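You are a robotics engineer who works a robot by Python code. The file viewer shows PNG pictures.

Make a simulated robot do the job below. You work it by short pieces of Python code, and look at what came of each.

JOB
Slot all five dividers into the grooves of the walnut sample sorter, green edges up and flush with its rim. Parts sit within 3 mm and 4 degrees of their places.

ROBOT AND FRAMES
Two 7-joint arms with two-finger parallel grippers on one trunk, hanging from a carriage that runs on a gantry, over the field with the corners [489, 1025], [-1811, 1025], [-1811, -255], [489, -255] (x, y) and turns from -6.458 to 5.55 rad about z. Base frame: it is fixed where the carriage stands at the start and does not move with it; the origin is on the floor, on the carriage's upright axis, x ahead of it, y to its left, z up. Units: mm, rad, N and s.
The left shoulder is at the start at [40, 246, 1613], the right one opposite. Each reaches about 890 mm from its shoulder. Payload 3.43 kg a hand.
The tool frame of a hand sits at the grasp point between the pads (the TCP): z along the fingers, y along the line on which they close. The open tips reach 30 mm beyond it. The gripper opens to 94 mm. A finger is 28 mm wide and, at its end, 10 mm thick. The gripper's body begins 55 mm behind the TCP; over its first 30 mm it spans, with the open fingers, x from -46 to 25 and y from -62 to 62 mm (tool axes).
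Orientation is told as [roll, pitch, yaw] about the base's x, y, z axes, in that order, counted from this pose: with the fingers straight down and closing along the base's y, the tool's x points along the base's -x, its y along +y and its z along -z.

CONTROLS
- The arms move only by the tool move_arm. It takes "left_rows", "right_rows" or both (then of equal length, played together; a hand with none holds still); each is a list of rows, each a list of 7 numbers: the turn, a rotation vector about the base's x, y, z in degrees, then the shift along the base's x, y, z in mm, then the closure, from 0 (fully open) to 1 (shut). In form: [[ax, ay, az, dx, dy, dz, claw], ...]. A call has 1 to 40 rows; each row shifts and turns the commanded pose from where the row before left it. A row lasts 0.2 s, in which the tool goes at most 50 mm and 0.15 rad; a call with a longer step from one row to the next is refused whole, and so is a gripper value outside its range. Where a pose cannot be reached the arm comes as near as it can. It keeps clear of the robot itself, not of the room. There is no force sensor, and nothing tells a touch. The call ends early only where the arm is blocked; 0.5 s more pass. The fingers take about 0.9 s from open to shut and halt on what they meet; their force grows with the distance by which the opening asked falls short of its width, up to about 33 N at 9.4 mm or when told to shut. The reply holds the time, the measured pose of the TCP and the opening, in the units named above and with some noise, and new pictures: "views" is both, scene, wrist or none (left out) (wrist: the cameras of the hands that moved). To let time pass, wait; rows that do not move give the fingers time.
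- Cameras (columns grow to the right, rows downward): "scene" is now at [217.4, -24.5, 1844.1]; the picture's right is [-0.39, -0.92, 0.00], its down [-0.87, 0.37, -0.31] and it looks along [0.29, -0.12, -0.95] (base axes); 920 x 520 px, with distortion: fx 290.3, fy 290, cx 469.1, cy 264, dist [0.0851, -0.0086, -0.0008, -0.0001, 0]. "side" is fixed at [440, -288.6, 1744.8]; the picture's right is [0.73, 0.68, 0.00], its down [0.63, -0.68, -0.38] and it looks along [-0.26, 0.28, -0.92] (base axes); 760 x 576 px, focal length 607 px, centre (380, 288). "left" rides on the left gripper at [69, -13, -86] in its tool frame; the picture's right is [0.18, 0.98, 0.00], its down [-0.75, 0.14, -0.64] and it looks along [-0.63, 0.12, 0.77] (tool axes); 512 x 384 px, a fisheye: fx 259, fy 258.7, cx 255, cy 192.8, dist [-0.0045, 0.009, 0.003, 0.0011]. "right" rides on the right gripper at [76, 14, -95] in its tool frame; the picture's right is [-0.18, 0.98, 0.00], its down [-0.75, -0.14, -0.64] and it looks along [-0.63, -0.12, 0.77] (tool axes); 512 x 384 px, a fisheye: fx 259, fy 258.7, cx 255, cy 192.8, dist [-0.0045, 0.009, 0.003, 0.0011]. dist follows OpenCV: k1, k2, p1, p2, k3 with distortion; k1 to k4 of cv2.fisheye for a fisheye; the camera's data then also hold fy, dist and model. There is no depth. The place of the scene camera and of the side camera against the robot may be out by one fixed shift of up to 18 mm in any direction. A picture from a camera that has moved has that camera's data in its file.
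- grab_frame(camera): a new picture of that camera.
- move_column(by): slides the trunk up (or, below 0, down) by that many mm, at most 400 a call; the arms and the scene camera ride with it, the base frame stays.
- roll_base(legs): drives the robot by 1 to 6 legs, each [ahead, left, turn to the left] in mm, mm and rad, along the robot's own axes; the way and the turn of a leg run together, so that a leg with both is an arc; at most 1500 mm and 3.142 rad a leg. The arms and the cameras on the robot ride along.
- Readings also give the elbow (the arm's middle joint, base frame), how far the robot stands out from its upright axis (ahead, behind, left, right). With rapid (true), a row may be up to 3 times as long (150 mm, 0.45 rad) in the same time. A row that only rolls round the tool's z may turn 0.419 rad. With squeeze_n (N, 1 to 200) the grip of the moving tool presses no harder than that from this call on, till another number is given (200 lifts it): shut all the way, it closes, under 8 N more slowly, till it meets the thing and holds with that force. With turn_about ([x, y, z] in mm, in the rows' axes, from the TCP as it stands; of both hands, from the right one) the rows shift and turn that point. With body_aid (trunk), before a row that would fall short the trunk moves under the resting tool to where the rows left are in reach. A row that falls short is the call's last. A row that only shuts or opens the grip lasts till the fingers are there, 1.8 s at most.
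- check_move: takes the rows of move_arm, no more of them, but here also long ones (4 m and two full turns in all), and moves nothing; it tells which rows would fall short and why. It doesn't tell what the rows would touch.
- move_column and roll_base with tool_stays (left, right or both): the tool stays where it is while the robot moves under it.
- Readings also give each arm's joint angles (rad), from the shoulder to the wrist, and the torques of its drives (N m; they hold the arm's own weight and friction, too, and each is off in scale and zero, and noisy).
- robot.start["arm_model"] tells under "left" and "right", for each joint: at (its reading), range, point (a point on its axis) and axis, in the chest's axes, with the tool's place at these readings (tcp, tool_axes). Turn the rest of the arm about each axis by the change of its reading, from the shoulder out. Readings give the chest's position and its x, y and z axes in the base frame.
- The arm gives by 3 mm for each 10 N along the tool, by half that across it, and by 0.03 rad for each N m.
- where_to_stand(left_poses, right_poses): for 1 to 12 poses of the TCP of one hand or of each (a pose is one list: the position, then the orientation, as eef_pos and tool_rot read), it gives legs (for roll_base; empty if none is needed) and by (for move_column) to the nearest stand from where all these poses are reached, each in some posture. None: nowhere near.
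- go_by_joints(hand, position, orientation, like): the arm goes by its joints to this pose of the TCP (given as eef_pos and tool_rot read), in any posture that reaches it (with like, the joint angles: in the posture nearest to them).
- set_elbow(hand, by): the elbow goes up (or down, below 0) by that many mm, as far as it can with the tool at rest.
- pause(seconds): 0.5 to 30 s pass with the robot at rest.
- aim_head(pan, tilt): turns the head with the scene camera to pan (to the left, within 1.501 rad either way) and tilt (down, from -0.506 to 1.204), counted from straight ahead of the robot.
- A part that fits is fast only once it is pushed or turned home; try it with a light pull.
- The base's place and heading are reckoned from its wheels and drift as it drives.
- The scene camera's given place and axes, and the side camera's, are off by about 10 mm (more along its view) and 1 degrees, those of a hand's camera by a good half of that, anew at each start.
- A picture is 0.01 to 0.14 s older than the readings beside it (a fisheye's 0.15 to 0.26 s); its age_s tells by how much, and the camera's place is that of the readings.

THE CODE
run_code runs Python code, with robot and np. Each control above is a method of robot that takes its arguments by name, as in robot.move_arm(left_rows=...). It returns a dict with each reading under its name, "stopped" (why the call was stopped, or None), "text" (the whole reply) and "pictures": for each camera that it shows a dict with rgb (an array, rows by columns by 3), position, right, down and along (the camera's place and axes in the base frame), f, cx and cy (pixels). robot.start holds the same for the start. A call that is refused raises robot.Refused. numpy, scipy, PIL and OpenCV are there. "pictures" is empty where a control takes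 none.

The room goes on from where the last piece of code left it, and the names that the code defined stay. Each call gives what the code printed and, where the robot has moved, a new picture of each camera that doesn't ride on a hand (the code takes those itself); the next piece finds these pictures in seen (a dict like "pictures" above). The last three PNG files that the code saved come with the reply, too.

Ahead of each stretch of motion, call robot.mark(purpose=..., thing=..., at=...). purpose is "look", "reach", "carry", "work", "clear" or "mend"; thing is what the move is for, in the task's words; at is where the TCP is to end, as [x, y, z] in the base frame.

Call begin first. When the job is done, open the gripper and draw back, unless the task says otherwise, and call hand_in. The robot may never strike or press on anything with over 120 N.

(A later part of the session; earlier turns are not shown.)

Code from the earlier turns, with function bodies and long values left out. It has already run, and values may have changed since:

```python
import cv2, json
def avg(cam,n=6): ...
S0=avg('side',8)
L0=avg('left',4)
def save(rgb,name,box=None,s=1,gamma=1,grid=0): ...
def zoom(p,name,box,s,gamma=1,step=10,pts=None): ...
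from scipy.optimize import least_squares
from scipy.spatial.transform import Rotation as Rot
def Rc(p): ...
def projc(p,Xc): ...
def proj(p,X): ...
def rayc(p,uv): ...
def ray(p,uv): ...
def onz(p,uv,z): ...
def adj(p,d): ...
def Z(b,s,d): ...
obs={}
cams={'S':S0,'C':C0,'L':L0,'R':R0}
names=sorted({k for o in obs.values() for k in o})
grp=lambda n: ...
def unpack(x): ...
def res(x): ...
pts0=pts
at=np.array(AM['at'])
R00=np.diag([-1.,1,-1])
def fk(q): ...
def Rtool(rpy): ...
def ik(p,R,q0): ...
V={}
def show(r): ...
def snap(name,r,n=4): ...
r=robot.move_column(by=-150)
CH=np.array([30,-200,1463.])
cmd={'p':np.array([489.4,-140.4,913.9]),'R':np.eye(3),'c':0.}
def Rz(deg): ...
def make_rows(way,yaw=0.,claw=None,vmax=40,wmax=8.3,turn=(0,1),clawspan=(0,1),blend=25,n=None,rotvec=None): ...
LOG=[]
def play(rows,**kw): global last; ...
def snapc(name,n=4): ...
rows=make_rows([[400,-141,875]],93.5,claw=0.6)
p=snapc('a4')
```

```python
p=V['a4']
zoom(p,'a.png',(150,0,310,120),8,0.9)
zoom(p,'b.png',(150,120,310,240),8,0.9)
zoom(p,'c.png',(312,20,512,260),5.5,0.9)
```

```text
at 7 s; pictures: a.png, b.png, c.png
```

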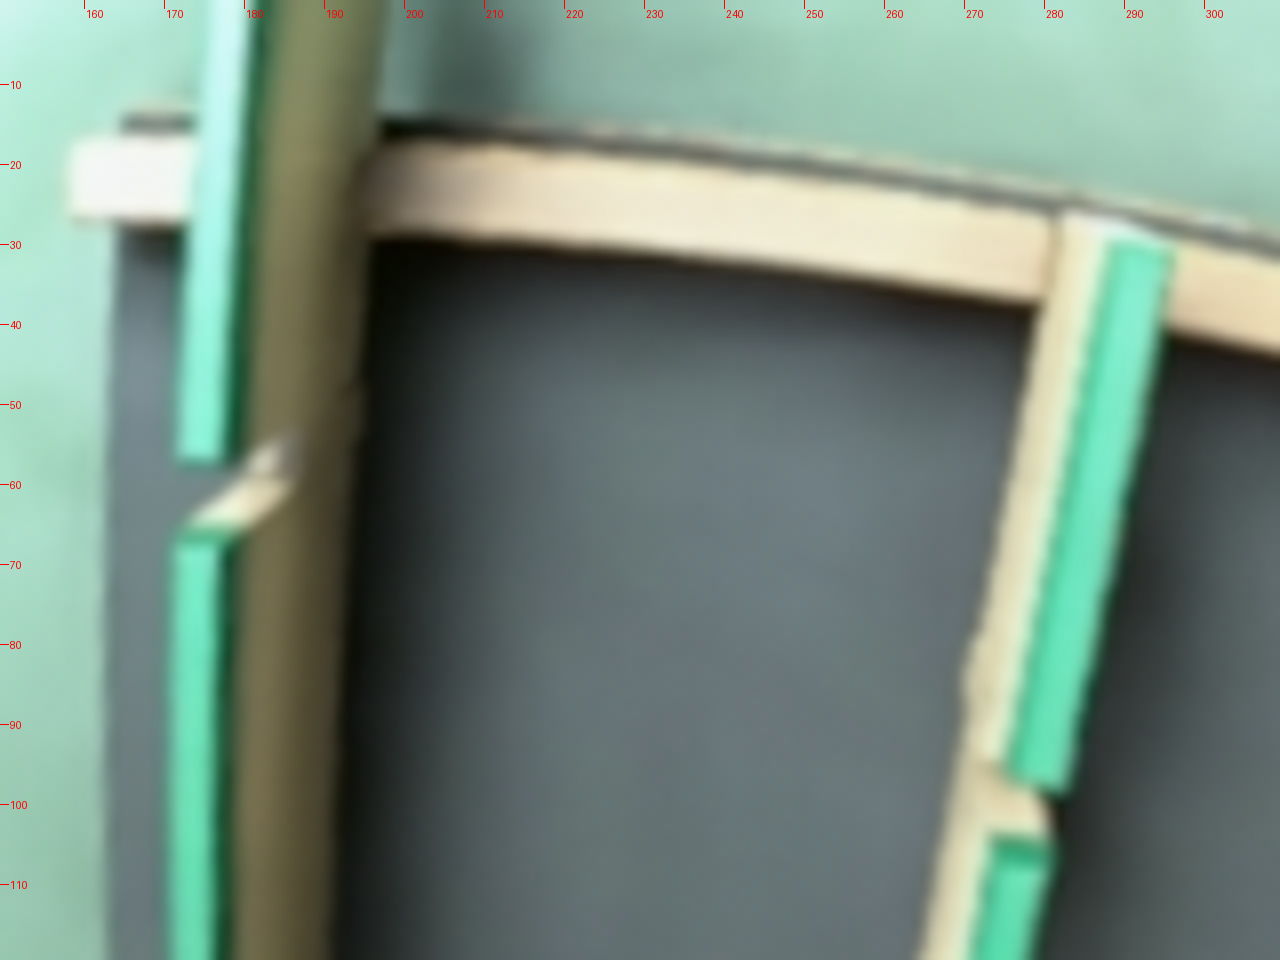

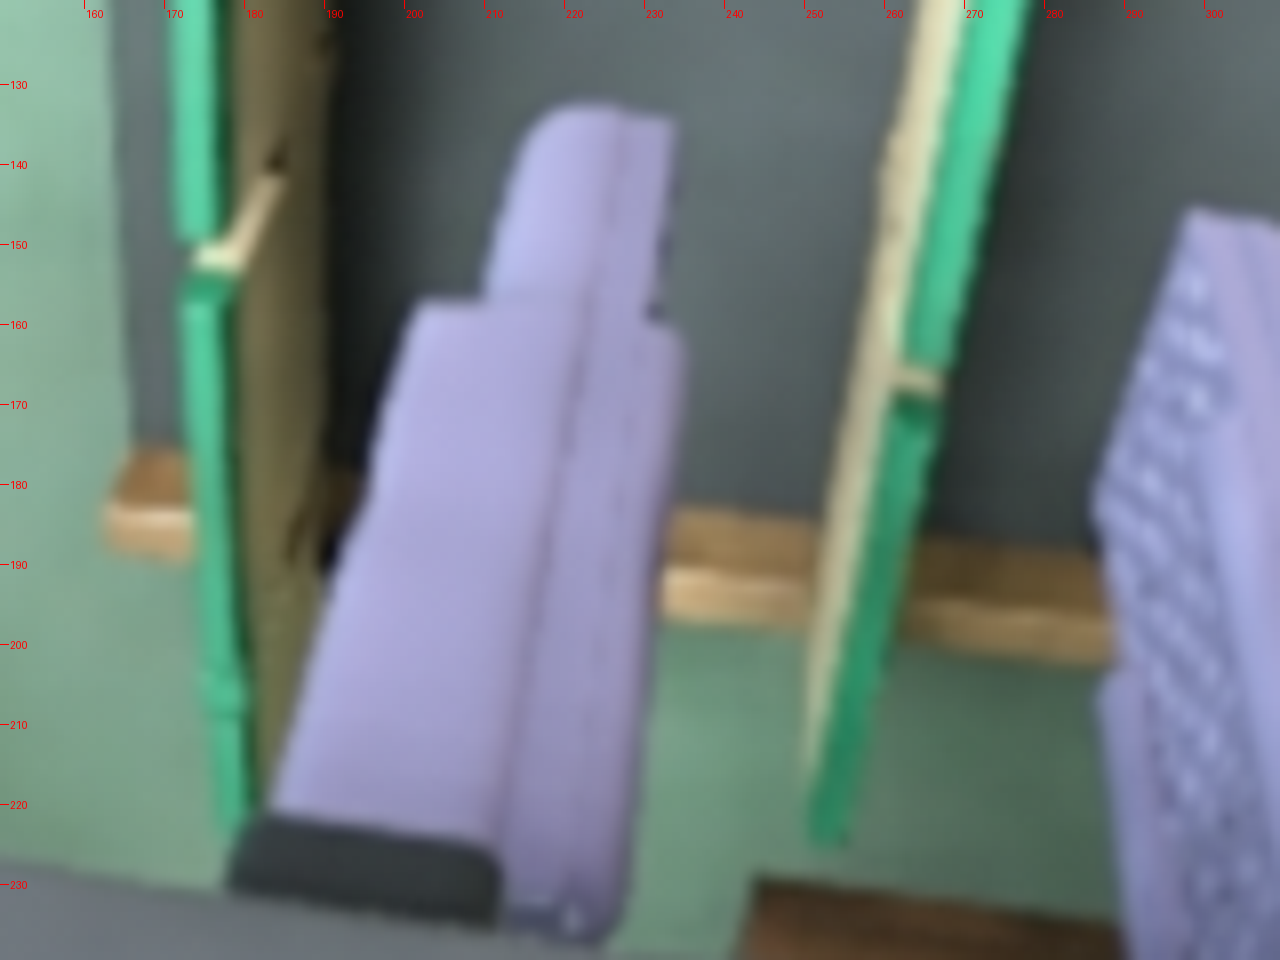

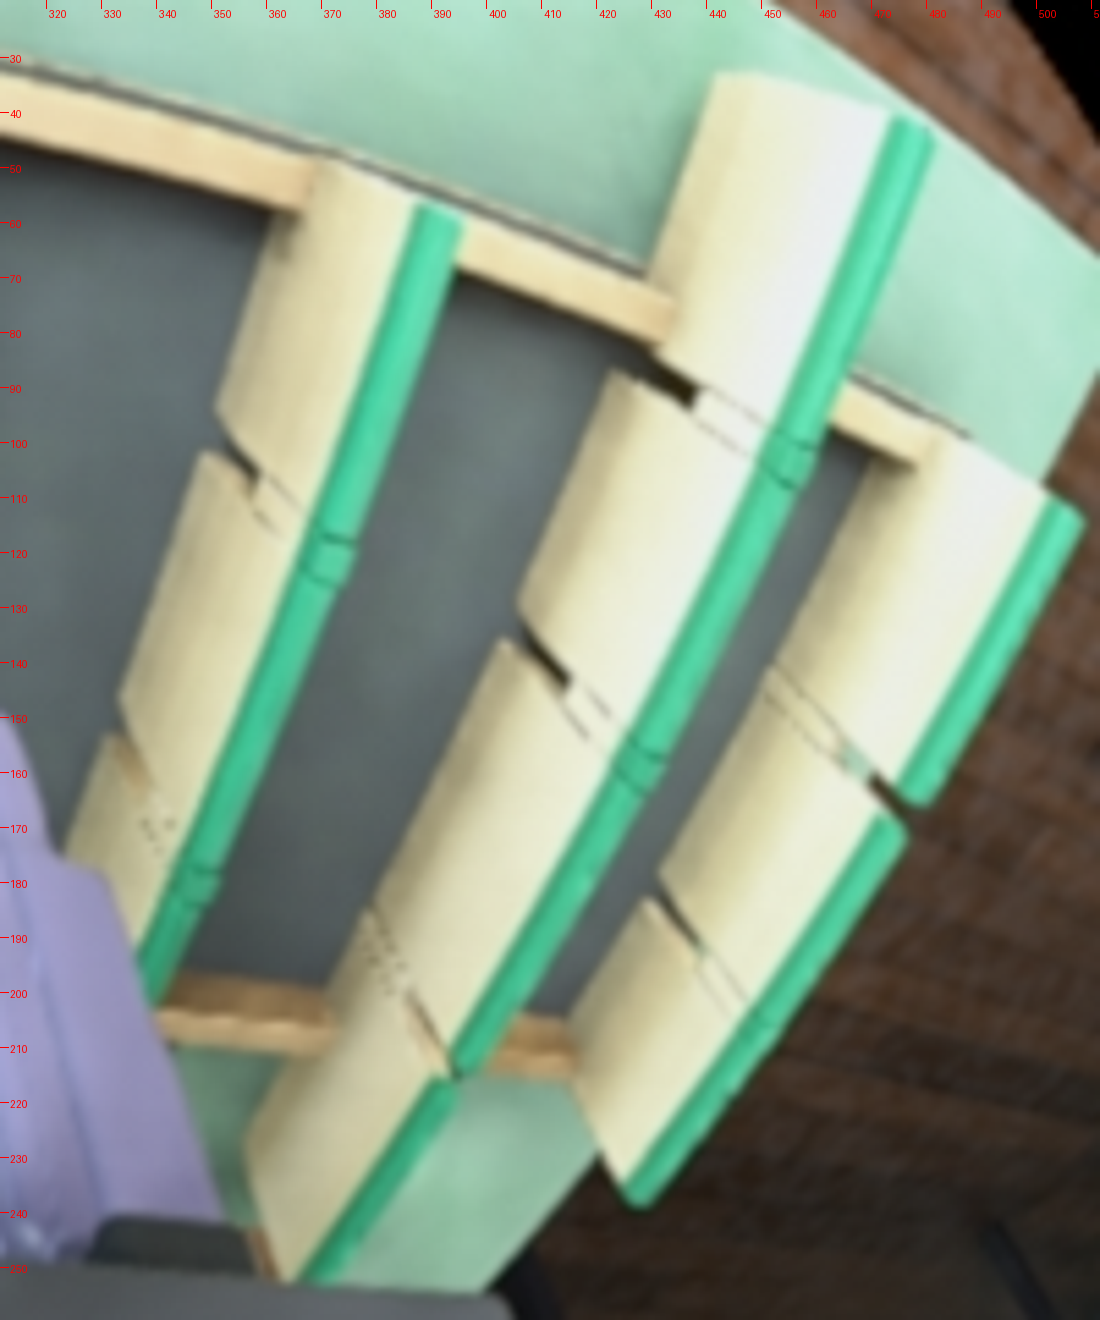

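```python
obs['start']=obs.pop('L')
obs['a4']={**Z((150,0),8,{'5n2':(199,502),'4b':(1144,248),'4n1':(1033,827)}),**Z((150,120),8,{'5n1':(200,270),'5n0':(220,695),'4n0':(924,395),'4a':(829,846)}),
 **Z((312,20),5.5,{'3b':(445,217),'3n1':(333,563),'3n0':(200,890),'2b':(920,130),'2n2':(797,466),'2n1':(643,777),'2n0':(457,1085),'1b':(1071,513),'1n1':(910,822),'1n0':(757,1040),'1a':(645,1203)})}
obs['roll']={**Z((170,0),7,{'4n1':(546,28),'4n0':(855,70),'4a':(1189,146),'5n2':(401,378),'5n1':(766,416),'5n0':(1044,464),'5a':(1297,520)}),
 **Z((362,0),8,{'cFM':(195,288),'cFP':(1065,762),'gF2':(535,405),'gF1':(775,540),'gP1':(1172,480),'screw':(540,532)})}
obs['col']=Z((125,0),5,{'4n0':(974,52),'4a':(1348,163),'5n2':(427,418),'5n1':(858,465),'5n0':(1169,526),'5a':(1412,584)})
V['start']['q']=at.copy()
def toolpose(k):
    p=V[k];ch={'start':np.array([0,0,1613.]),'roll':np.array([30,-200,1613.])}.get(k,CH)
    a,R,_=fk(p['q']);return a+ch,R
# nominal mount from the readings
Rm=Rot.from_matrix([toolpose(k)[1].T@Rc(V[k]) for k in V]).mean().as_matrix()
tm=np.mean([toolpose(k)[1].T@(V[k]['position']-toolpose(k)[0]) for k in V],0);print(tm,Rm.T)
tm=np.array([69,-13,-86.])
KL={k:L0[k] for k in('f','fy','cx','cy','dist','model')}
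def mount(h): return tm+h[:3],Rm@Rot.from_rotvec(h[3:6]).as_matrix()
def mkcam(t,R,h):
    a,B=mount(h);c=dict(KL);c['position']=t+R@a;c['right'],c['down'],c['along']=(R@B).T;return c
def pert(tR,d): return tR[0]+d[:3],Rot.from_rotvec(d[3:6]).as_matrix()@tR[1]
class Prob:
    def __init__(s): s.v={};s.pri={}
    def add(s,n,val,sig=None,mu=None):
        s.v[n]=np.atleast_1d(np.array(val,float))
        if sig is not None: s.pri[n]=(s.v[n].copy() if mu is None else np.array(mu,float),np.array(sig,float))
    def solve(s,f,free=None,loss='soft_l1',nfev=30):
        ks=list(free or s.v);ix=np.cumsum([0]+[len(s.v[k]) for k in ks])
        def un(x): 
            d=dict(s.v);d.update({k:x[ix[i]:ix[i+1]] for i,k in enumerate(ks)});return d
        def rho(r): return np.sign(r)*np.sqrt(2*(np.sqrt(1+r*r)-1)) if loss=='soft_l1' else r
        def g(x):
            d=un(x);return np.concatenate([rho(np.ravel(f(d)))]+[(d[k]-s.pri[k][0])/s.pri[k][1] for k in ks if k in s.pri])
        o=least_squares(g,np.concatenate([s.v[k] for k in ks]),x_scale='jac',max_nfev=nfev);s.v=un(o.x)
        sd=np.sqrt(np.diag(np.linalg.pinv(o.jac.T@o.jac,rcond=1e-15,hermitian=True)));s.sd={k:sd[ix[i]:ix[i+1]] for i,k in enumerate(ks)}
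        return o
TP={k:toolpose(k) for k in V}
B=Prob()
for n in names: B.add(n,pts0[n][:2])
B.add('z',[799,799,748]);B.add('h',np.zeros(6),[4]*3+[.008]*3)
for k in V: B.add('v'+k,np.zeros(6),[3,3,.4,.0007,.0007,.004] if k=='start' else [.4]*3+[.0007]*3)
for k in 'SC': B.add('v'+k,np.zeros(6),[12]*3+[.012]*3)
B.add('vR',np.zeros(6),[6]*3+[.008]*3)
B.add('tip',[14,0,30],[1,.2,1])
fing={'a4':(37.3,Z((150,120),8,{-1:(676,120),1:(1190,205)})),'col':(94.3,Z((0,0),2,{-1:(373,259),1:(684,311)}))}
def getcam(d,k): return mkcam(*pert(TP[k],d['v'+k]),d['h']) if k in V else adj(cams[k],d['v'+k])
def f(d):
    r=[]
    for k in obs:
        ks=list(obs[k]);X=[np.r_[d[n],d['z'][grp(n)]] for n in ks]
        r.append(((proj(getcam(d,k),X)-np.array([obs[k][n] for n in ks]))/.4).ravel())
    c=mkcam(np.zeros(3),np.eye(3),d['h'])
    for k,(w,o) in fing.items():
        for sg in o: r.append((proj(c,d['tip']+[0,sg*w/2,0])[0]-o[sg])/1.)
    return np.concatenate(r)
o=B.solve(f);d=B.v
print(np.sqrt(np.mean(f(d)**2)),f(d)[-8:])
for k in ['z','h','tip']+['v'+k for k in obs]: print(k,d[k]*([1,1,1,57.3,57.3,57.3] if len(d[k])==6 else 1),B.sd[k]*([1,1,1,57.3,57.3,57.3] if len(d[k])==6 else 1))
for n in names: print(n,d[n],B.sd[n])
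for q in '12345':
    a=d[q+'a'];b=d[q+'b'];print(q,'mid',(a+b)/2,'ang',np.degrees(np.arctan2(*(a-b)[1::-1])),np.array([np.linalg.norm(d[n]-a) for n in names if n[0]==q]))
```

```text
[ 68.4  -13.34 -86.39] [[ 0.18  0.98  0.  ]
 [-0.75  0.14 -0.64]
 [-0.63  0.12  0.77]]
1.603861563373082 [ 1.25  1.14  0.14  0.79  0.2   0.18  0.41 -0.7 ]
z [812.25 814.38 757.99] [1.73 2.19 3.32]
h [ 14.2   -7.03 -15.33   0.25  -0.1    0.44] [0.7  0.54 1.33 0.15 0.18 0.18]
tip [15.07 -0.11 30.8 ] [0.66 0.19 0.96]
vS [-18.7    0.44  21.99   0.14   0.63  -1.21] [5.19 5.74 3.39 0.34 0.32 0.25]
vC [ 7.26 -0.87  0.15 -0.28  0.63 -0.75] [7.53 7.63 4.34 0.42 0.4  0.27]
vR [ 1.57  2.92  3.5  -0.25 -0.22 -0.23] [2.22 2.73 2.97 0.37 0.33 0.29]
vstart [ 1.65 -1.17  0.28 -0.    0.    0.47] [0.92 0.93 0.38 0.04 0.04 0.1 ]
va4 [ 0.4   0.11  0.17 -0.    0.02 -0.12] [0.38 0.38 0.37 0.04 0.04 0.04]
vroll [ 0.    0.38 -0.09  0.   -0.01  0.06] [0.35 0.34 0.38 0.04 0.04 0.04]
vcol [-0.43 -0.45 -0.32 -0.01  0.    0.03] [0.34 0.32 0.36 0.04 0.04 0.04]
1a [178.42 -70.04] [1.53 1.42]
1b [ 191.69 -236.79] [1.56 1.26]
1n0 [ 181.72 -117.92] [1.52 1.34]
1n1 [ 185.45 -172.88] [1.53 1.24]
2a [245.35 -23.58] [1.28 1.33]
2b [ 265.27 -270.82] [1.25 1.02]
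2n0 [250.04 -92.78] [1.13 1.09]
2n1 [ 255.33 -161.64] [1.1  0.95]
2n2 [ 259.54 -217.51] [1.14 0.93]
3a [318.59 -58.17] [1.01 1.03]
3b [ 332.26 -224.28] [0.83 0.71]
3n0 [ 322.15 -121.  ] [0.84 0.81]
3n1 [ 326.97 -175.78] [0.79 0.7 ]
4a [388.05 -51.17] [0.71 0.74]
4b [ 401.66 -218.39] [0.56 0.57]
4n0 [ 391.94 -115.2 ] [0.54 0.57]
4n1 [ 396.53 -169.92] [0.54 0.51]
5a [455.39  -7.28] [0.82 0.8 ]
5b [ 471.75 -254.42] [0.73 0.71]
5n0 [458.64 -60.61] [0.65 0.66]
5n1 [ 461.94 -116.12] [0.48 0.5 ]
5n2 [ 466.54 -185.45] [0.5  0.45]
cFM [385.01  18.82] [1.01 0.97]
cFP [385.7  280.72] [2.02 2.03]
cNM [203.63  14.51] [1.5  1.59]
cNP [201.92 277.79] [2.23 2.5 ]
gF0 [376.65 219.8 ] [1.78 1.76]
gF1 [376.75 164.51] [1.5  1.53]
gF2 [376.74  94.41] [1.26 1.26]
gM0 [259.67  25.48] [1.35 1.47]
gM1 [314.63  25.61] [1.22 1.33]
gN0 [209.44 218.97] [1.99 2.21]
gN1 [209.88 160.88] [1.85 2.05]
gN2 [210.44  93.2 ] [1.62 1.79]
gP0 [256.   268.53] [2.1  2.31]
gP1 [314.13 273.94] [2.04 2.11]
screw [398.56 149.87] [1.48 1.7 ]
1 mid [ 185.05 -153.41] ang 94.55144381484077 [  0.   167.28  47.99 103.08]
2 mid [ 255.31 -147.2 ] ang 94.60804574307093 [  0.   248.04  69.36 138.42 194.45]
3 mid [ 325.42 -141.22] ang 94.7034474512164 [  0.   166.66  62.93 117.91]
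4 mid [ 394.86 -134.78] ang 94.65171804269187 [  0.   167.77  64.14 119.05]
5 mid [ 463.57 -130.85] ang 93.7866857074298 [  0.   247.68  53.43 109.03 178.51]
at 7 s; pictures: none, as the robot has not moved
```

```python
B.pri['h']=(np.zeros(6),np.array([15]*3+[.012]*3))
for k in 'SC': B.pri['v'+k]=(np.zeros(6),np.array([15,15,30]+[.015]*3))
B.pri['vR']=(np.zeros(6),np.array([8,8,20]+[.01]*3))
B.add('K',[0,0,0],[1e-3,1e-3,1e-3])
def getcam(d,k):
    if k in V:
        c=mkcam(*pert(TP[k],d['v'+k]),d['h']);c['f']=KL['f']*(1+d['K'][0]/100);c['fy']=KL['fy']*(1+d['K'][0]/100);c['cx']+=d['K'][1];c['cy']+=d['K'][2];return c
    return adj(cams[k],d['v'+k])
def f(d):
    r=[]
    for k in obs:
        ks=list(obs[k]);X=[np.r_[d[n],d['z'][grp(n)]] for n in ks]
        r.append(((proj(getcam(d,k),X)-np.array([obs[k][n] for n in ks]))/.4).ravel())
    c=mkcam(np.zeros(3),np.eye(3),d['h']);c['f']=KL['f']*(1+d['K'][0]/100);c['fy']=KL['fy']*(1+d['K'][0]/100);c['cx']+=d['K'][1];c['cy']+=d['K'][2]
    for k,(w,o) in fing.items():
        for sg in o: r.append((proj(c,d['tip']+[0,sg*w/2,0])[0]-o[sg])/1.)
    return np.concatenate(r)
for sK in([1e-3]*3,[5,5,5]):
    B.pri['K']=(np.zeros(3),np.array(sK))
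    o=B.solve(f);d=B.v
    print('cost',o.cost,np.sqrt(np.mean(f(d)**2)),f(d)[-8:])
    for k in ['z','h','tip','K']+['v'+k for k in obs]: print(k,d[k]*([1,1,1,57.3,57.3,57.3] if len(d[k])==6 else 1),B.sd[k]*([1,1,1,57.3,57.3,57.3] if len(d[k])==6 else 1))
    for k in obs:
        ks=list(obs[k]);e=proj(getcam(d,k),[np.r_[d[n],d['z'][grp(n)]] for n in ks])-np.array([obs[k][n] for n in ks])
        print(k,np.sqrt(np.mean(e**2)).round(2),{n:e[i].round(1).tolist() for i,n in enumerate(ks) if np.abs(e[i]).max()>.9})
    for q in '12345':
        a=d[q+'a'];b=d[q+'b'];print(q,'mid',(a+b)/2,'ang',np.degrees(np.arctan2(*(a-b)[1::-1])),np.array([np.linalg.norm(d[n]-a) for n in names if n[0]==q]))
```

```text
cost 161.76873807219349 1.587655650082913 [ 1.62  1.01 -0.01  0.63  0.95  0.05 -0.08 -0.9 ]
z [814.83 816.87 760.83] [1.87 2.32 3.45]
h [ 14.61  -7.32 -17.06   0.17  -0.07   0.39] [0.72 0.6  1.47 0.16 0.21 0.22]
tip [14.81 -0.11 30.09] [0.68 0.19 0.99]
K [ 0.  0. -0.] [0. 0. 0.]
vS [-24.33   1.01  24.01   0.13   0.95  -1.42] [5.64 6.32 3.8  0.37 0.35 0.29]
vC [ 7.96 -2.78  1.96 -0.35  0.6  -0.85] [8.76 9.04 4.91 0.5  0.46 0.32]
vR [ 2.07  4.19  2.86 -0.22 -0.18 -0.3 ] [2.58 3.22 3.87 0.47 0.4  0.34]
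vstart [ 1.49 -1.73  0.24 -0.    0.    0.48] [1.05 0.98 0.39 0.04 0.04 0.1 ]
va4 [ 0.28  0.15  0.14 -0.01  0.02 -0.11] [0.38 0.38 0.37 0.04 0.04 0.04]
vroll [-0.02  0.33 -0.12 -0.   -0.    0.07] [0.36 0.34 0.38 0.04 0.04 0.04]
vcol [-0.29 -0.44 -0.26 -0.01 -0.    0.03] [0.34 0.32 0.36 0.04 0.04 0.04]
S 0.6 {'1n0': [-1.3, 0.4], '1n1': [-1.4, 0.4], '1b': [-1.2, 1.1], '2n0': [-1.2, 0.1], '2b': [0.5, 1.6], '4n0': [-0.3, -0.9], '4n1': [0.4, -1.0], '4b': [1.6, -0.4], '5n2': [0.2, -1.1], 'cFM': [1.2, 0.2], 'gF2': [1.1, 0.1], 'screw': [0.1, 1.1]}
C 0.47 {'3b': [0.2, -0.9], '2b': [0.1, -1.4], 'cFM': [-0.9, -1.1]}
R 0.21 {}
start 0.31 {}
a4 1.1 {'5n2': [3.2, -3.0], '5n1': [-0.0, -1.8], '5n0': [-1.7, -1.1], '4a': [-2.4, 0.9], '1b': [-0.3, 1.0], '1n1': [-1.0, 0.1], '1a': [-2.4, 0.2]}
roll 0.7 {'4n1': [0.2, 1.8], 'gF2': [-0.0, -1.4], 'gF1': [0.3, -1.5], 'screw': [0.3, -0.9]}
col 0.5 {'5n2': [0.2, 1.0]}
1 mid [ 186.35 -154.03] ang 94.60881077601408 [  0.   166.61  47.92 102.71]
2 mid [ 256.19 -147.77] ang 94.71580267222932 [  0.   246.95  69.06 137.85 193.62]
3 mid [ 325.94 -141.73] ang 94.80785217861384 [  0.   166.03  62.74 117.5 ]
4 mid [ 395.02 -135.16] ang 94.74852925497503 [  0.   167.3   63.97 118.74]
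5 mid [ 463.46 -131.12] ang 93.84588237430762 [  0.   246.93  53.29 108.72 177.99]
cost 155.51470235386157 1.504945635844612 [ 1.35  1.06 -0.16  0.37  0.7   0.33 -0.03 -1.37]
z [815.46 816.99 760.67] [1.86 2.28 3.45]
h [ 14.68  -6.59 -17.55   0.15   1.46   0.76] [0.78 0.66 1.62 0.38 0.45 0.24]
tip [14.86 -0.09 30.06] [0.68 0.19 0.99]
K [0.29 8.16 0.65] [0.4  2.12 1.73]
vS [-23.22   2.53  27.24   0.18   0.96  -1.21] [5.6  6.32 4.62 0.38 0.35 0.31]
vC [ 6.91 -2.36  5.81 -0.33  0.68 -0.68] [8.74 9.01 5.72 0.5  0.47 0.32]
vR [ 2.2   2.7   3.7  -0.26 -0.19 -0.18] [2.61 3.26 3.93 0.48 0.4  0.34]
vstart [ 2.18 -2.03  0.22 -0.    0.    0.43] [1.08 1.15 0.39 0.04 0.04 0.14]
va4 [ 0.25  0.11  0.17 -0.01  0.01 -0.11] [0.38 0.38 0.37 0.04 0.04 0.04]
vroll [-0.02  0.55 -0.08  0.01 -0.    0.06] [0.36 0.35 0.38 0.04 0.04 0.04]
vcol [-0.26 -0.6  -0.3  -0.02 -0.    0.03] [0.34 0.33 0.36 0.04 0.04 0.04]
S 0.57 {'1n1': [-1.2, 0.3], '1b': [-1.1, 1.1], '2n0': [-0.9, 0.1], '2b': [0.5, 2.0], '4b': [1.5, -0.3], '5n2': [0.2, -1.1], 'cFM': [1.1, 0.3], 'gF2': [1.0, 0.1], 'screw': [0.1, 1.2]}
C 0.46 {'3b': [0.2, -1.0], '2b': [0.2, -1.6], 'cFM': [-0.8, -1.1]}
R 0.22 {}
start 0.3 {}
a4 1.01 {'5n2': [3.3, -2.7], '5n1': [-0.1, -1.2], '5n0': [-1.5, -0.4], '4a': [-2.1, 1.1], '1b': [-0.2, 1.2], '1a': [-2.0, 0.0]}
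roll 0.68 {'4n1': [0.4, 1.8], 'gF2': [0.0, -1.3], 'gF1': [0.4, -1.4]}
col 0.53 {'5n2': [0.1, 1.1]}
1 mid [ 187.55 -153.11] ang 94.37172954723945 [  0.   166.29  47.64 102.45]
2 mid [ 257.2  -147.58] ang 94.63070110765665 [  0.   246.28  68.48 137.14 192.85]
3 mid [ 326.47 -141.72] ang 94.64679817940274 [  0.   165.49  62.46 117.06]
4 mid [ 395.22 -135.57] ang 94.6160300226062 [  0.   166.45  63.72 118.23]
5 mid [ 463.37 -131.51] ang 93.66815475599577 [  0.   245.89  53.15 108.25 177.23]
at 7 s; pictures: none, as the robot has not moved
```

```python
B.pri['K']=(np.zeros(3),np.array([1e-3]*3));B.v['K']=np.zeros(3)
for k in V: B.pri['v'+k]=(np.zeros(6),np.array([4]*3+[.012]*3))
def rep():
    d=B.v
    for k in ['z','h','tip','K']+['v'+k for k in obs]: print(k,d[k]*([1,1,1,57.3,57.3,57.3] if len(d[k])==6 else 1),B.sd[k]*([1,1,1,57.3,57.3,57.3] if len(d[k])==6 else 1))
    for k in obs:
        ks=list(obs[k]);e=proj(getcam(d,k),[np.r_[d[n],d['z'][grp(n)]] for n in ks])-np.array([obs[k][n] for n in ks])
        print(k,np.sqrt(np.mean(e**2)).round(2),{n:e[i].round(1).tolist() for i,n in enumerate(ks) if np.abs(e[i]).max()>.8})
    for q in '12345':
        a=d[q+'a'];b=d[q+'b'];print(q,'mid',(a+b)/2,'ang',np.degrees(np.arctan2(*(a-b)[1::-1])),np.array([np.linalg.norm(d[n]-a) for n in names if n[0]==q]))
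o=B.solve(f);print(o.cost);rep()
for q in '12345':
    rs=np.array([rayc(V['a4'],obs['a4'][n]) for n in obs['a4'] if n[0]==q]);u,sv,vt=np.linalg.svd(rs);print(q,rs@vt[-1]*259)
S1=avg('side',8)
a=np.clip(128+2*(S1['rgb']-S0['rgb']),0,255)
save(a,'a.png',(260,290,560,560),4)
```

```text
53.469635068659095
z [811.68 812.54 756.56] [4.4  4.55 5.66]
h [ 13.44  -6.46 -15.68   0.06  -0.12   0.23] [1.47 1.05 1.61 0.39 0.37 0.31]
tip [14.11  0.   30.07] [0.96 0.2  0.99]
K [ 0. -0. -0.] [0. 0. 0.]
vS [-5.16  1.31 18.2   0.38 -0.01 -0.48] [6.55 6.79 8.67 0.4  0.4  0.34]
vC [-0.2   4.61 -4.2  -0.02  1.   -0.35] [ 9.13  9.17 10.71  0.5   0.49  0.36]
vR [ 1.57  2.97  2.87 -0.35 -0.24 -0.18] [3.88 3.81 4.59 0.48 0.42 0.36]
vstart [ 0.41 -0.1   0.72  0.06  0.15  0.47] [2.62 3.01 2.46 0.36 0.48 0.31]
va4 [ 1.14 -1.45  0.25 -0.09 -0.09 -1.87] [2.35 2.42 2.51 0.41 0.35 0.31]
vroll [-0.95  1.55 -0.22  0.06 -0.15  0.52] [2.52 2.13 2.39 0.37 0.49 0.31]
vcol [-0.69 -0.19 -0.77  0.17 -0.02  0.54] [2.27 2.11 2.31 0.45 0.56 0.33]
S 0.26 {'5n2': [0.8, -0.1]}
C 0.37 {'2b': [0.1, -0.9], 'cFM': [-0.5, -1.2]}
R 0.23 {}
start 0.22 {}
a4 0.27 {}
roll 0.25 {}
col 0.13 {}
1 mid [ 183.55 -148.36] ang 93.92778175313215 [  0.   167.65  47.68 103.1 ]
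2 mid [ 253.49 -143.73] ang 93.82617673105196 [  0.   247.95  68.55 138.11 194.34]
3 mid [ 324.34 -139.04] ang 93.92517432752393 [  0.   167.48  63.1  118.45]
4 mid [ 394.16 -134.53] ang 93.76801967548819 [  0.   168.42  64.3  119.3 ]
5 mid [ 463.8  -129.98] ang 93.69746222863604 [  0.   248.42  53.85 109.59 179.36]
1 [-0.19  0.71 -0.91  0.38]
2 [ 0.61 -0.72 -0.28  0.45]
3 [ 0.21 -0.42  0.22]
4 [-0.22  0.29  0.07 -0.17]
5 [ 0.09 -0.23  0.15]
at 7 s; pictures: a.png
```

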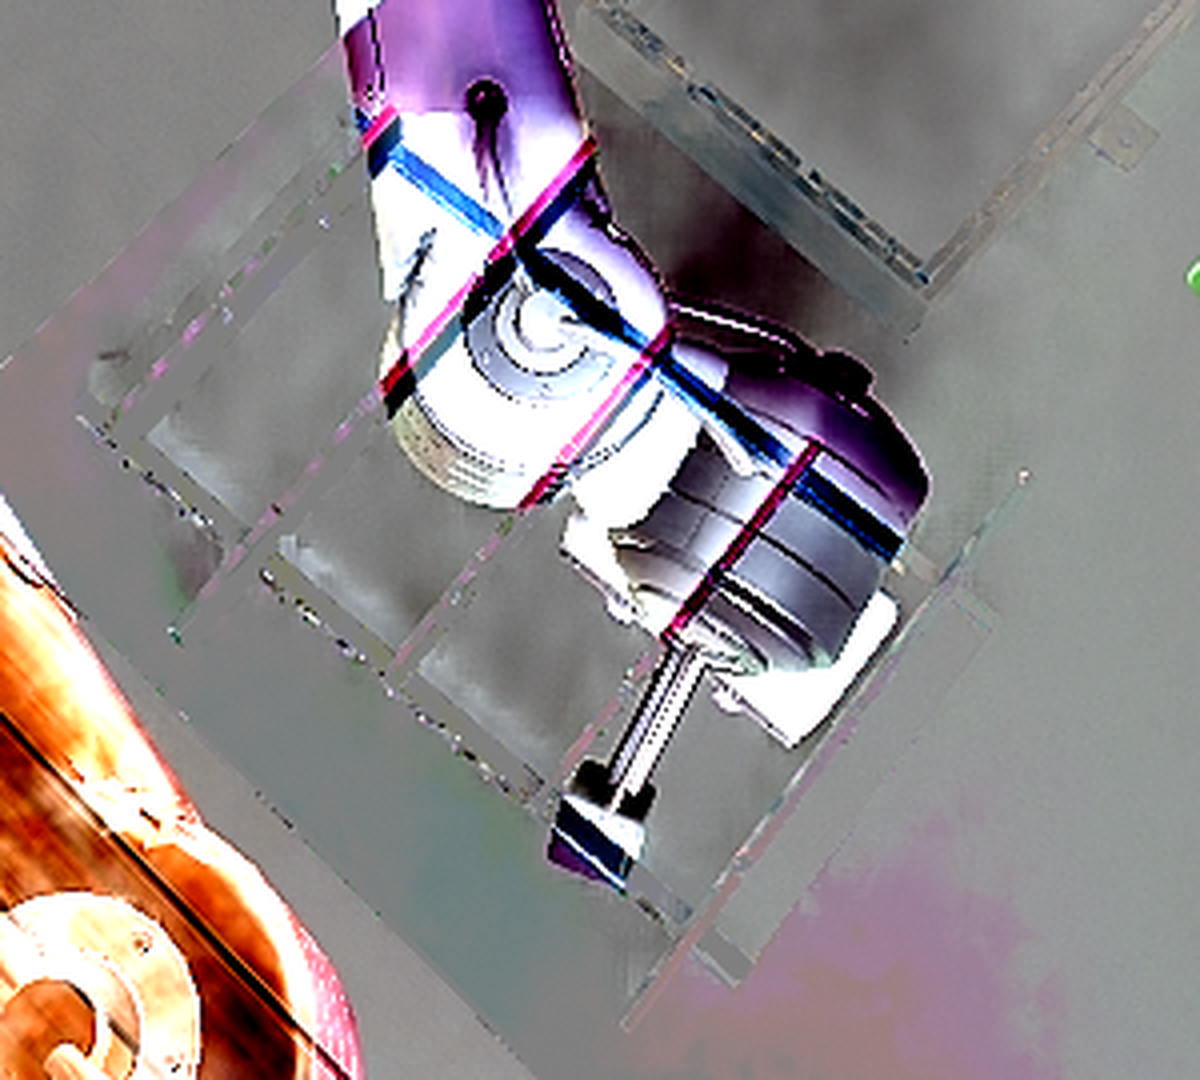

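```python
p2=avg('left',4);print(p2['age_s'],V['a4']['age_s'],np.abs(p2['rgb']-V['a4']['rgb']).mean())
r=robot.pause(seconds=0.5);show(r)
p3=avg('left',4);print(p3['age_s'],np.abs(p3['rgb']-V['a4']['rgb']).mean())
save(np.clip(128+2*(p3['rgb']-V['a4']['rgb']),0,255),'a.png',None,2)
```

```text
0.183 0.183 6.597041236029731
{'stopped': None, 'clock': 7.7, 'left_eef_pos': [399.9, -142.0, 874.2], 'left_tool_rot': [0.002, 0.0, 1.632], 'left_width': 37.3, 'left_joint angles': [-0.01, -0.089, -0.578, 1.45, 0.789, -1.459, 1.424], 'left_joint torques': [9.95, -6.52, 0.2, 9.91, -0.13, -0.14, 0.09], 'chest position': [29.4, -200.1, 1462.9]}
0.195 11.957087622748482
at 8 s; pictures: scene, side, a.png
```

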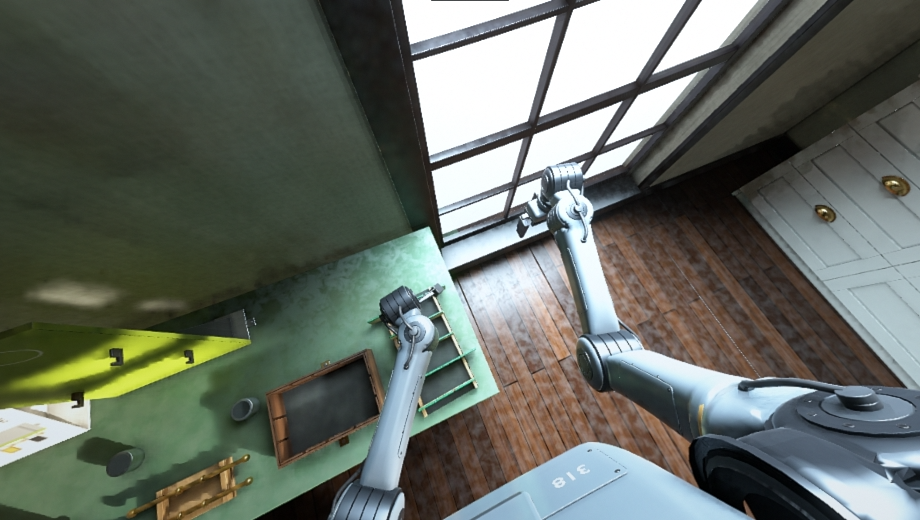

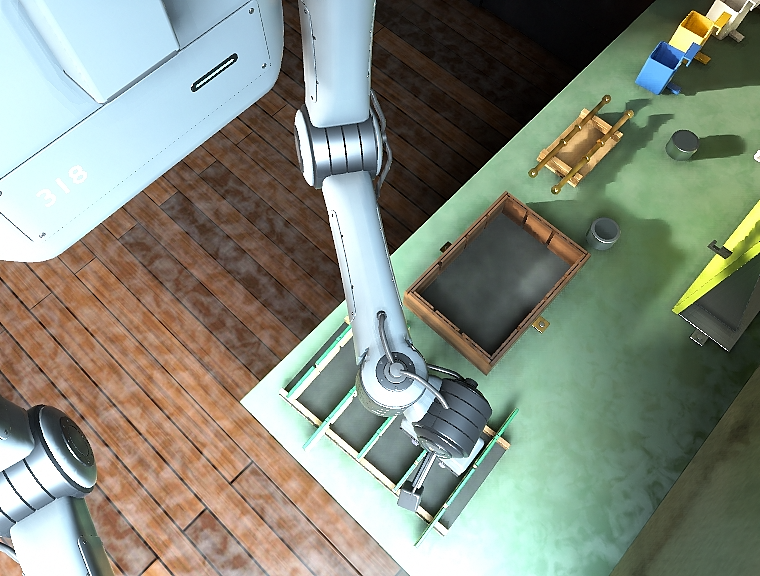

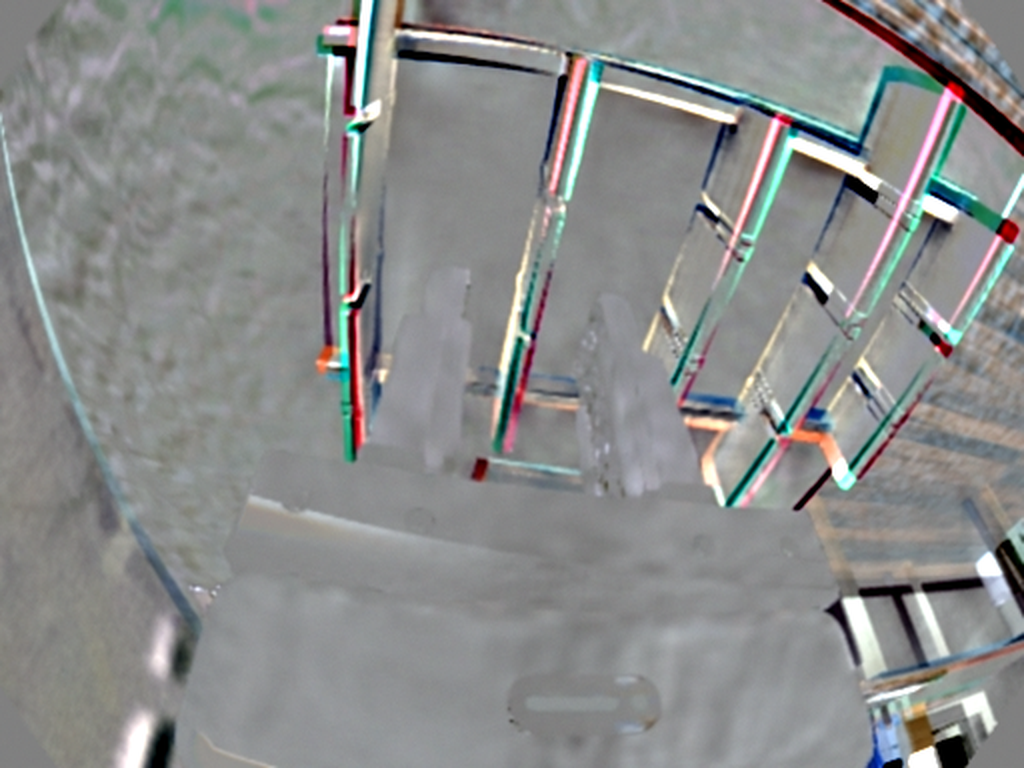

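```python
last=r;old=V['a4'];p=snapc('a4',6)
g0=cv2.cvtColor(old['rgb'].astype(np.uint8),cv2.COLOR_RGB2GRAY);g1=cv2.cvtColor(p['rgb'].astype(np.uint8),cv2.COLOR_RGB2GRAY)
ks=list(obs['a4']);q0=np.array([obs['a4'][k] for k in ks],np.float32)
TP['a4']=toolpose('a4')
d=dict(B.v);d['va4']=d['va4'].copy();d['va4'][5]=d['vcol'][5]
qi=proj(getcam(d,'a4'),[np.r_[d[n],d['z'][0]] for n in ks]).astype(np.float32)
def track(im0,im1,a,b,w=6):
    T=cv2.getRectSubPix(im0.astype(np.float32),(2*w+1,2*w+1),tuple(map(float,a)))
    from scipy.optimize import minimize
    fn=lambda x: np.mean((cv2.getRectSubPix(im1.astype(np.float32),(2*w+1,2*w+1),(float(x[0]),float(x[1])))-T)**2)
    best=min(([b[0]+i,b[1]+j] for i in np.arange(-3,3.1,.5) for j in np.arange(-3,3.1,.5)),key=fn)
    best=min(([best[0]+i,best[1]+j] for i in np.arange(-.5,.51,.1) for j in np.arange(-.5,.51,.1)),key=fn)
    return np.array(best)
for i,k in enumerate(ks): obs['a4'][k]=track(old['rgb'],p['rgb'],q0[i],qi[i])
for k in V: B.pri['v'+k]=(np.zeros(6),np.array({'start':[3,3,.4,.0007,.0007,.004],'roll':[.5,1,.4,.0007,.0007,.0007],'col':[.4,.4,1.5,.0007,.0007,.0007]}.get(k,[.4]*3+[.0007]*3)))
o=B.solve(f);print(o.cost);rep()
for n in names:
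    if not n[0].isdigit() or n[0]=='4': print(n,B.v[n],B.sd[n])
zoom(p,'a.png',(150,0,512,260),3.5,0.9,step=0,pts=list(obs['a4'].values()))
```

```text
57.159120805647184
z [813.51 814.62 758.72] [1.84 2.26 3.31]
h [ 14.07  -7.08 -16.55   0.19   0.06  -0.09] [0.67 0.57 1.43 0.15 0.21 0.22]
tip [14.68 -0.06 30.07] [0.66 0.19 0.99]
K [ 0. -0.  0.] [0. 0. 0.]
vS [-2.87  1.4  19.62  0.41 -0.14 -0.23] [5.4  6.09 3.59 0.35 0.33 0.29]
vC [-0.61  5.97 -1.94  0.03  1.1  -0.17] [8.97 8.98 4.72 0.49 0.47 0.31]
vR [ 1.5   2.65  1.86 -0.28 -0.36 -0.08] [2.57 3.19 3.93 0.48 0.41 0.33]
vstart [ 1.02 -0.69  0.06  0.    0.   -0.05] [1.05 1.06 0.38 0.04 0.04 0.08]
va4 [ 0.18  0.07 -0.02 -0.   -0.01  0.  ] [0.38 0.38 0.39 0.04 0.04 0.04]
vroll [ 0.22  1.41 -0.03  0.01 -0.01 -0.  ] [0.41 0.53 0.38 0.04 0.04 0.04]
vcol [-0.34 -0.29 -0.17 -0.    0.01  0.  ] [0.34 0.35 0.65 0.04 0.04 0.04]
S 0.28 {'2n2': [0.4, -0.9]}
C 0.37 {'2b': [0.0, -0.8], 'cFM': [-0.5, -1.2]}
R 0.25 {}
start 0.21 {}
a4 0.35 {}
roll 0.25 {}
col 0.2 {}
1 mid [ 183.3  -148.01] ang 93.76095603466794 [  0.   167.13  47.48 102.8 ]
2 mid [ 253.05 -143.62] ang 93.62779599941881 [  0.   246.75  68.37 137.44 193.41]
3 mid [ 323.71 -139.23] ang 93.74969562321157 [  0.   166.62  62.89 118.04]
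4 mid [ 393.26 -135.09] ang 93.5921166960649 [  0.   167.8   64.07 118.97]
5 mid [ 462.71 -130.91] ang 93.5391605768598 [  0.   247.45  53.81 109.12 178.74]
4a [388.   -51.36] [0.75 0.81]
4b [ 398.52 -218.83] [0.59 0.55]
4n0 [ 391.89 -115.31] [0.56 0.61]
4n1 [ 395.38 -170.1 ] [0.52 0.54]
cFM [384.88  18.88] [1.09 1.07]
cFP [384.89 280.52] [2.29 2.14]
cNM [203.63  18.49] [1.63 1.81]
cNP [205.25 281.04] [2.82 2.69]
gF0 [378.12 219.96] [1.99 1.88]
gF1 [377.63 164.81] [1.72 1.66]
gF2 [377.01  94.6 ] [1.4  1.37]
gM0 [260.1   28.57] [1.46 1.62]
gM1 [315.22  27.82] [1.32 1.45]
gN0 [212.15 222.25] [2.22 2.41]
gN1 [211.74 164.53] [2.21 2.19]
gN2 [211.55  96.94] [1.79 1.99]
gP0 [259.38 270.69] [2.39 2.59]
gP1 [313.44 273.59] [2.29 2.26]
screw [398.8  149.73] [1.68 1.79]
at 8 s; pictures: a.png
```

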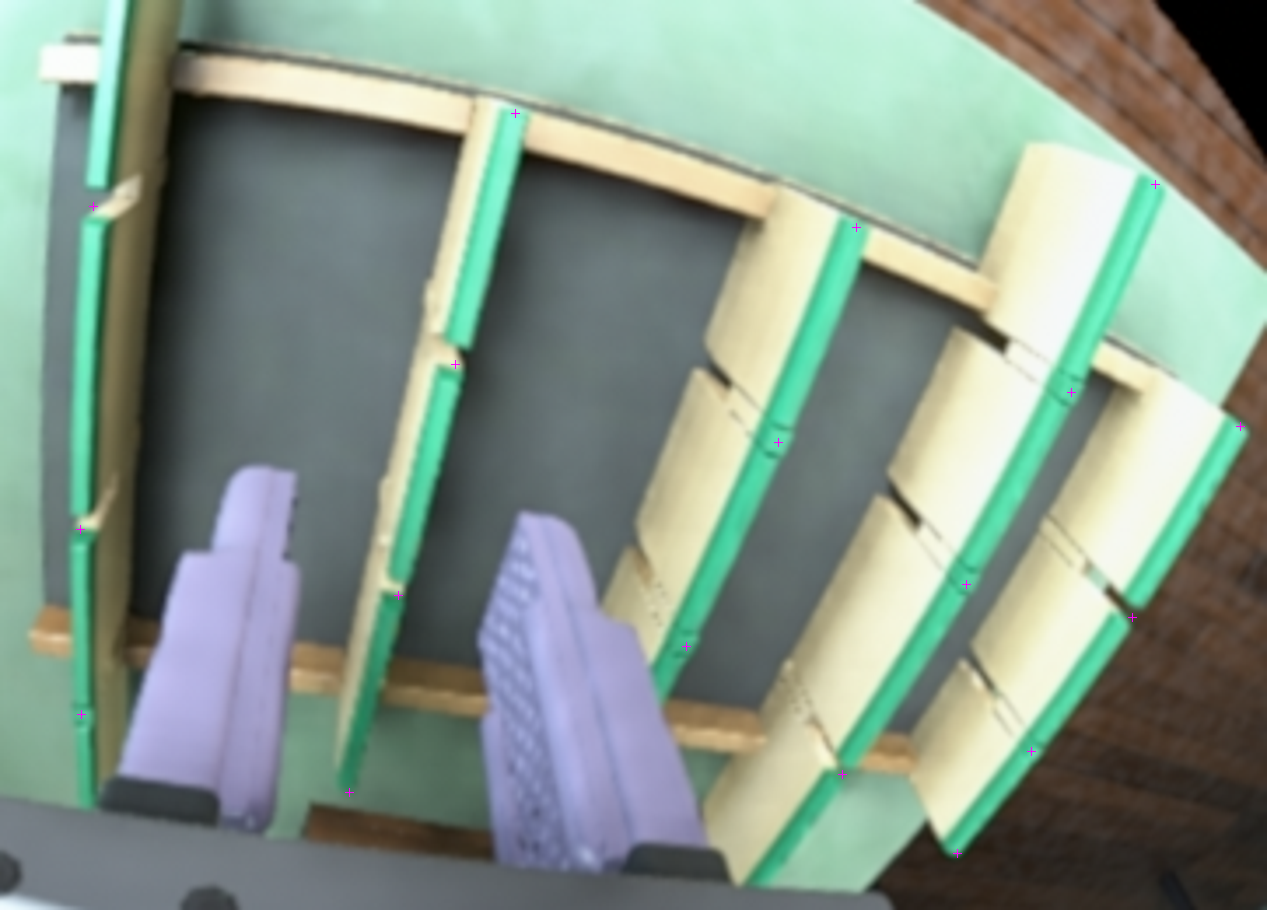

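```python
d=B.v;c=getcam(d,'a4')
def onplane(c,uv,p0,n):
    r_=ray(c,uv);return c['position']+r_*((p0-c['position'])@n)/(r_@n)
for q,uvs in {'2':[(1030,146),(1048,143),(985,275),(888,473),(955,328),(1005,350),(995,290),(1135,178)],'3':[(706,345),(637,525),(733,390),(768,215),(838,222)],'1':[(972,652),(915,780)]}.items():
    a=np.r_[d[q+'a'],d['z'][0]];b=np.r_[d[q+'b'],d['z'][0]];u=(a-b)/np.linalg.norm(a-b);n=np.array([u[1],-u[0],0])
    for uv in Z((150,0),3.5,dict(enumerate(uvs))).values():
        X=onplane(c,uv,b+2.4*n,n);print(q,round((X-b)@u,1),round(X[2],1))
print(c['position'])
print([onz(c,uv,d['z'][0]) for uv in Z((150,0),3.5,{0:(478,220),1:(503,224)}).values()])
```

```text
2 1.5 767.8
2 -0.7 774.3
2 39.4 769.5
2 104.1 765.7
2 56.8 766.3
2 54.1 789.1
2 41.7 775.9
2 0.8 808.3
3 43.4 769.3
3 97.8 767.9
3 46.5 791.8
3 6.4 778.5
3 0.6 810.1
1 115.8 767.5
1 166.6 779.8
[ 425.47 -223.24  976.7 ]
[array([ 399.13, -197.94,  813.51]), array([ 394.64, -198.5 ,  813.51])]
at 8 s; pictures: none, as the robot has not moved
```

```python
def fkpose(r=None):
    r=r or last;a,R,_=fk(np.array(r['left_joint angles']));return a+CH,R
def yawof(R): 
    M=R@R00;return np.degrees(np.arctan2(M[1,0],M[0,0]))
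def off(): return fkpose()[0]-cmd['p']
def hold(n=2): return [[0,0,0,0,0,0,cmd['c']]]*n
print(off(),yawof(fkpose()[1]))
g=np.r_[(d['4n0']+d['4n1'])/2,815.]-off()
rows=make_rows([g+[0,0,32],g],0.05,vmax=18)
rows+= [[0,0,0,0,0,0,1.0]]
robot.mark(purpose='reach',thing='short divider with both notches up',at=g.tolist())
play(rows);last=robot.pause(seconds=0.5);show(last)
p=snapc('g4',6);save(p['rgb'],'a.png',None,2.5,0.9)
```

```text
[ 0.11 -0.56 -0.77] 93.42349994744907
{'stopped': None, 'clock': 9.9, 'left_eef_pos': [392.4, -141.4, 815.1], 'left_tool_rot': [0.002, -0.002, 1.632], 'left_width': 8.3, 'left_joint angles': [-0.037, -0.166, -0.438, 1.272, 0.581, -1.265, 1.511], 'left_joint torques': [8.68, -7.74, -0.56, 9.73, -0.1, 0.02, 0.11], 'chest position': [29.4, -200.1, 1463.0]}
cmd [ 393.52 -142.14  815.77] [ 0.    0.   93.55] fk [ 392.27 -141.51  814.44] [ 0.19 -0.1  93.49] read [ 0.11 -0.11 93.51]
{'stopped': None, 'clock': 10.4, 'left_eef_pos': [392.4, -141.4, 815.1], 'left_tool_rot': [0.002, -0.002, 1.632], 'left_width': 8.3, 'left_joint angles': [-0.037, -0.166, -0.438, 1.272, 0.581, -1.265, 1.511], 'left_joint torques': [8.89, -7.17, -0.85, 9.48, -0.05, -0.03, 0.08], 'chest position': [29.4, -200.1, 1463.0]}
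at 10 s; pictures: scene, side, a.png
```

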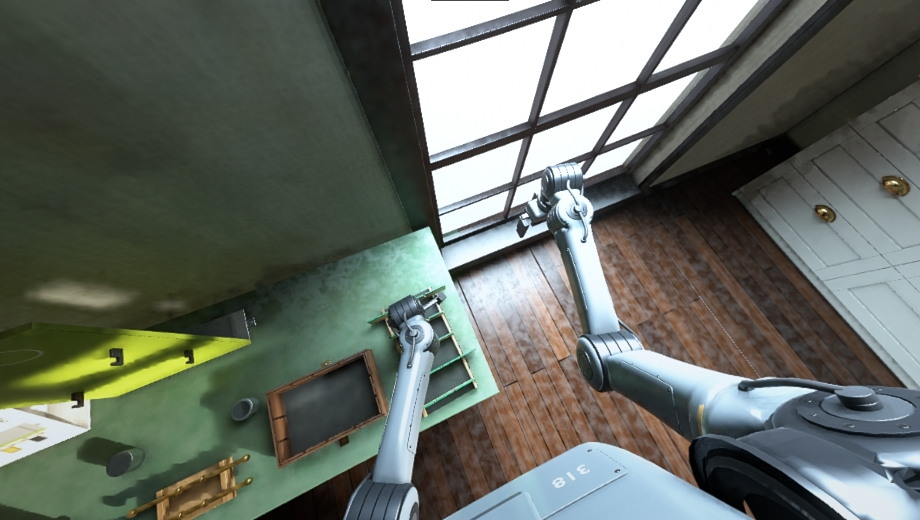

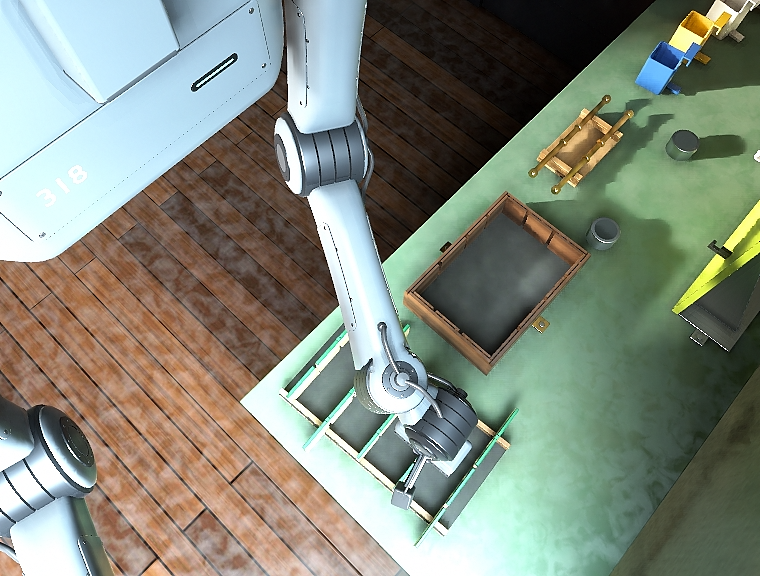

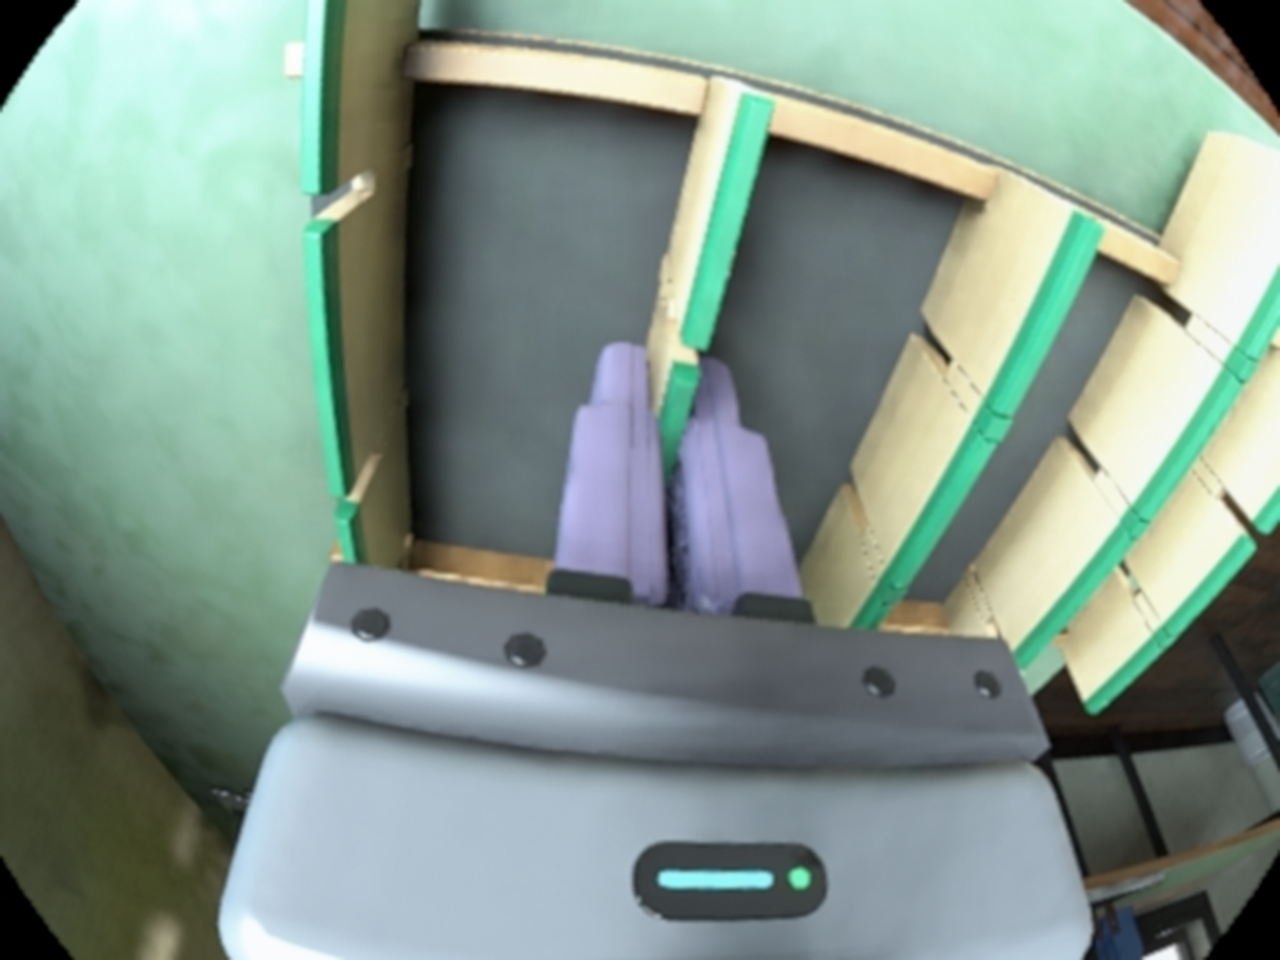

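```python
p=V['g4'];c=mkcam(np.zeros(3),np.eye(3),B.v['h'])
pp=proj(c,[[14.7,-4.15,30],[14.7,4.15,30],[14.7,-2.4,30],[14.7,2.4,30]])
zoom(p,'a.png',(215,120,325,250),9,1.0,pts=pp)
zoom(p,'b.png',(245,15,335,150),9,1.0)
print(last['text'])
```

```text
clock: 10.4
left_eef_pos: [392.4, -141.4, 815.1]
left_tool_rot: [0.002, -0.002, 1.632]
left_width: 8.3
left_joint angles: [-0.037, -0.166, -0.438, 1.272, 0.581, -1.265, 1.511]
left_joint torques: [8.89, -7.17, -0.85, 9.48, -0.05, -0.03, 0.08]
left_elbow: [84.4, -21.9, 1131.2]
right_eef_pos: [496.1, -553.2, 964.1]
right_tool_rot: [-0.001, -0.001, -0.001]
right_width: 93.8
right_joint angles: [0.133, 0.035, 0.241, 1.581, 0.014, -1.719, -0.258]
right_joint torques: [13.46, 3.77, -0.57, 8.76, -0.01, 0.0, -0.08]
right_elbow: [144.4, -462.6, 1134.4]
trunk travel left (down, up): [-616.0, 165.0]
robot x, y, heading: [30.0, -199.1, -0.001]
stands out: [513.0, 94.0, 312.0, 416.0]
chest position: [29.4, -200.1, 1463.0]
chest axes: [[1.0, -0.0001, 0.0], [0.0001, 1.0, 0.0], [0.0, 0.0, 1.0]]
head pan, tilt: [-0.403, 1.251]
at 10 s; pictures: a.png, b.png
```

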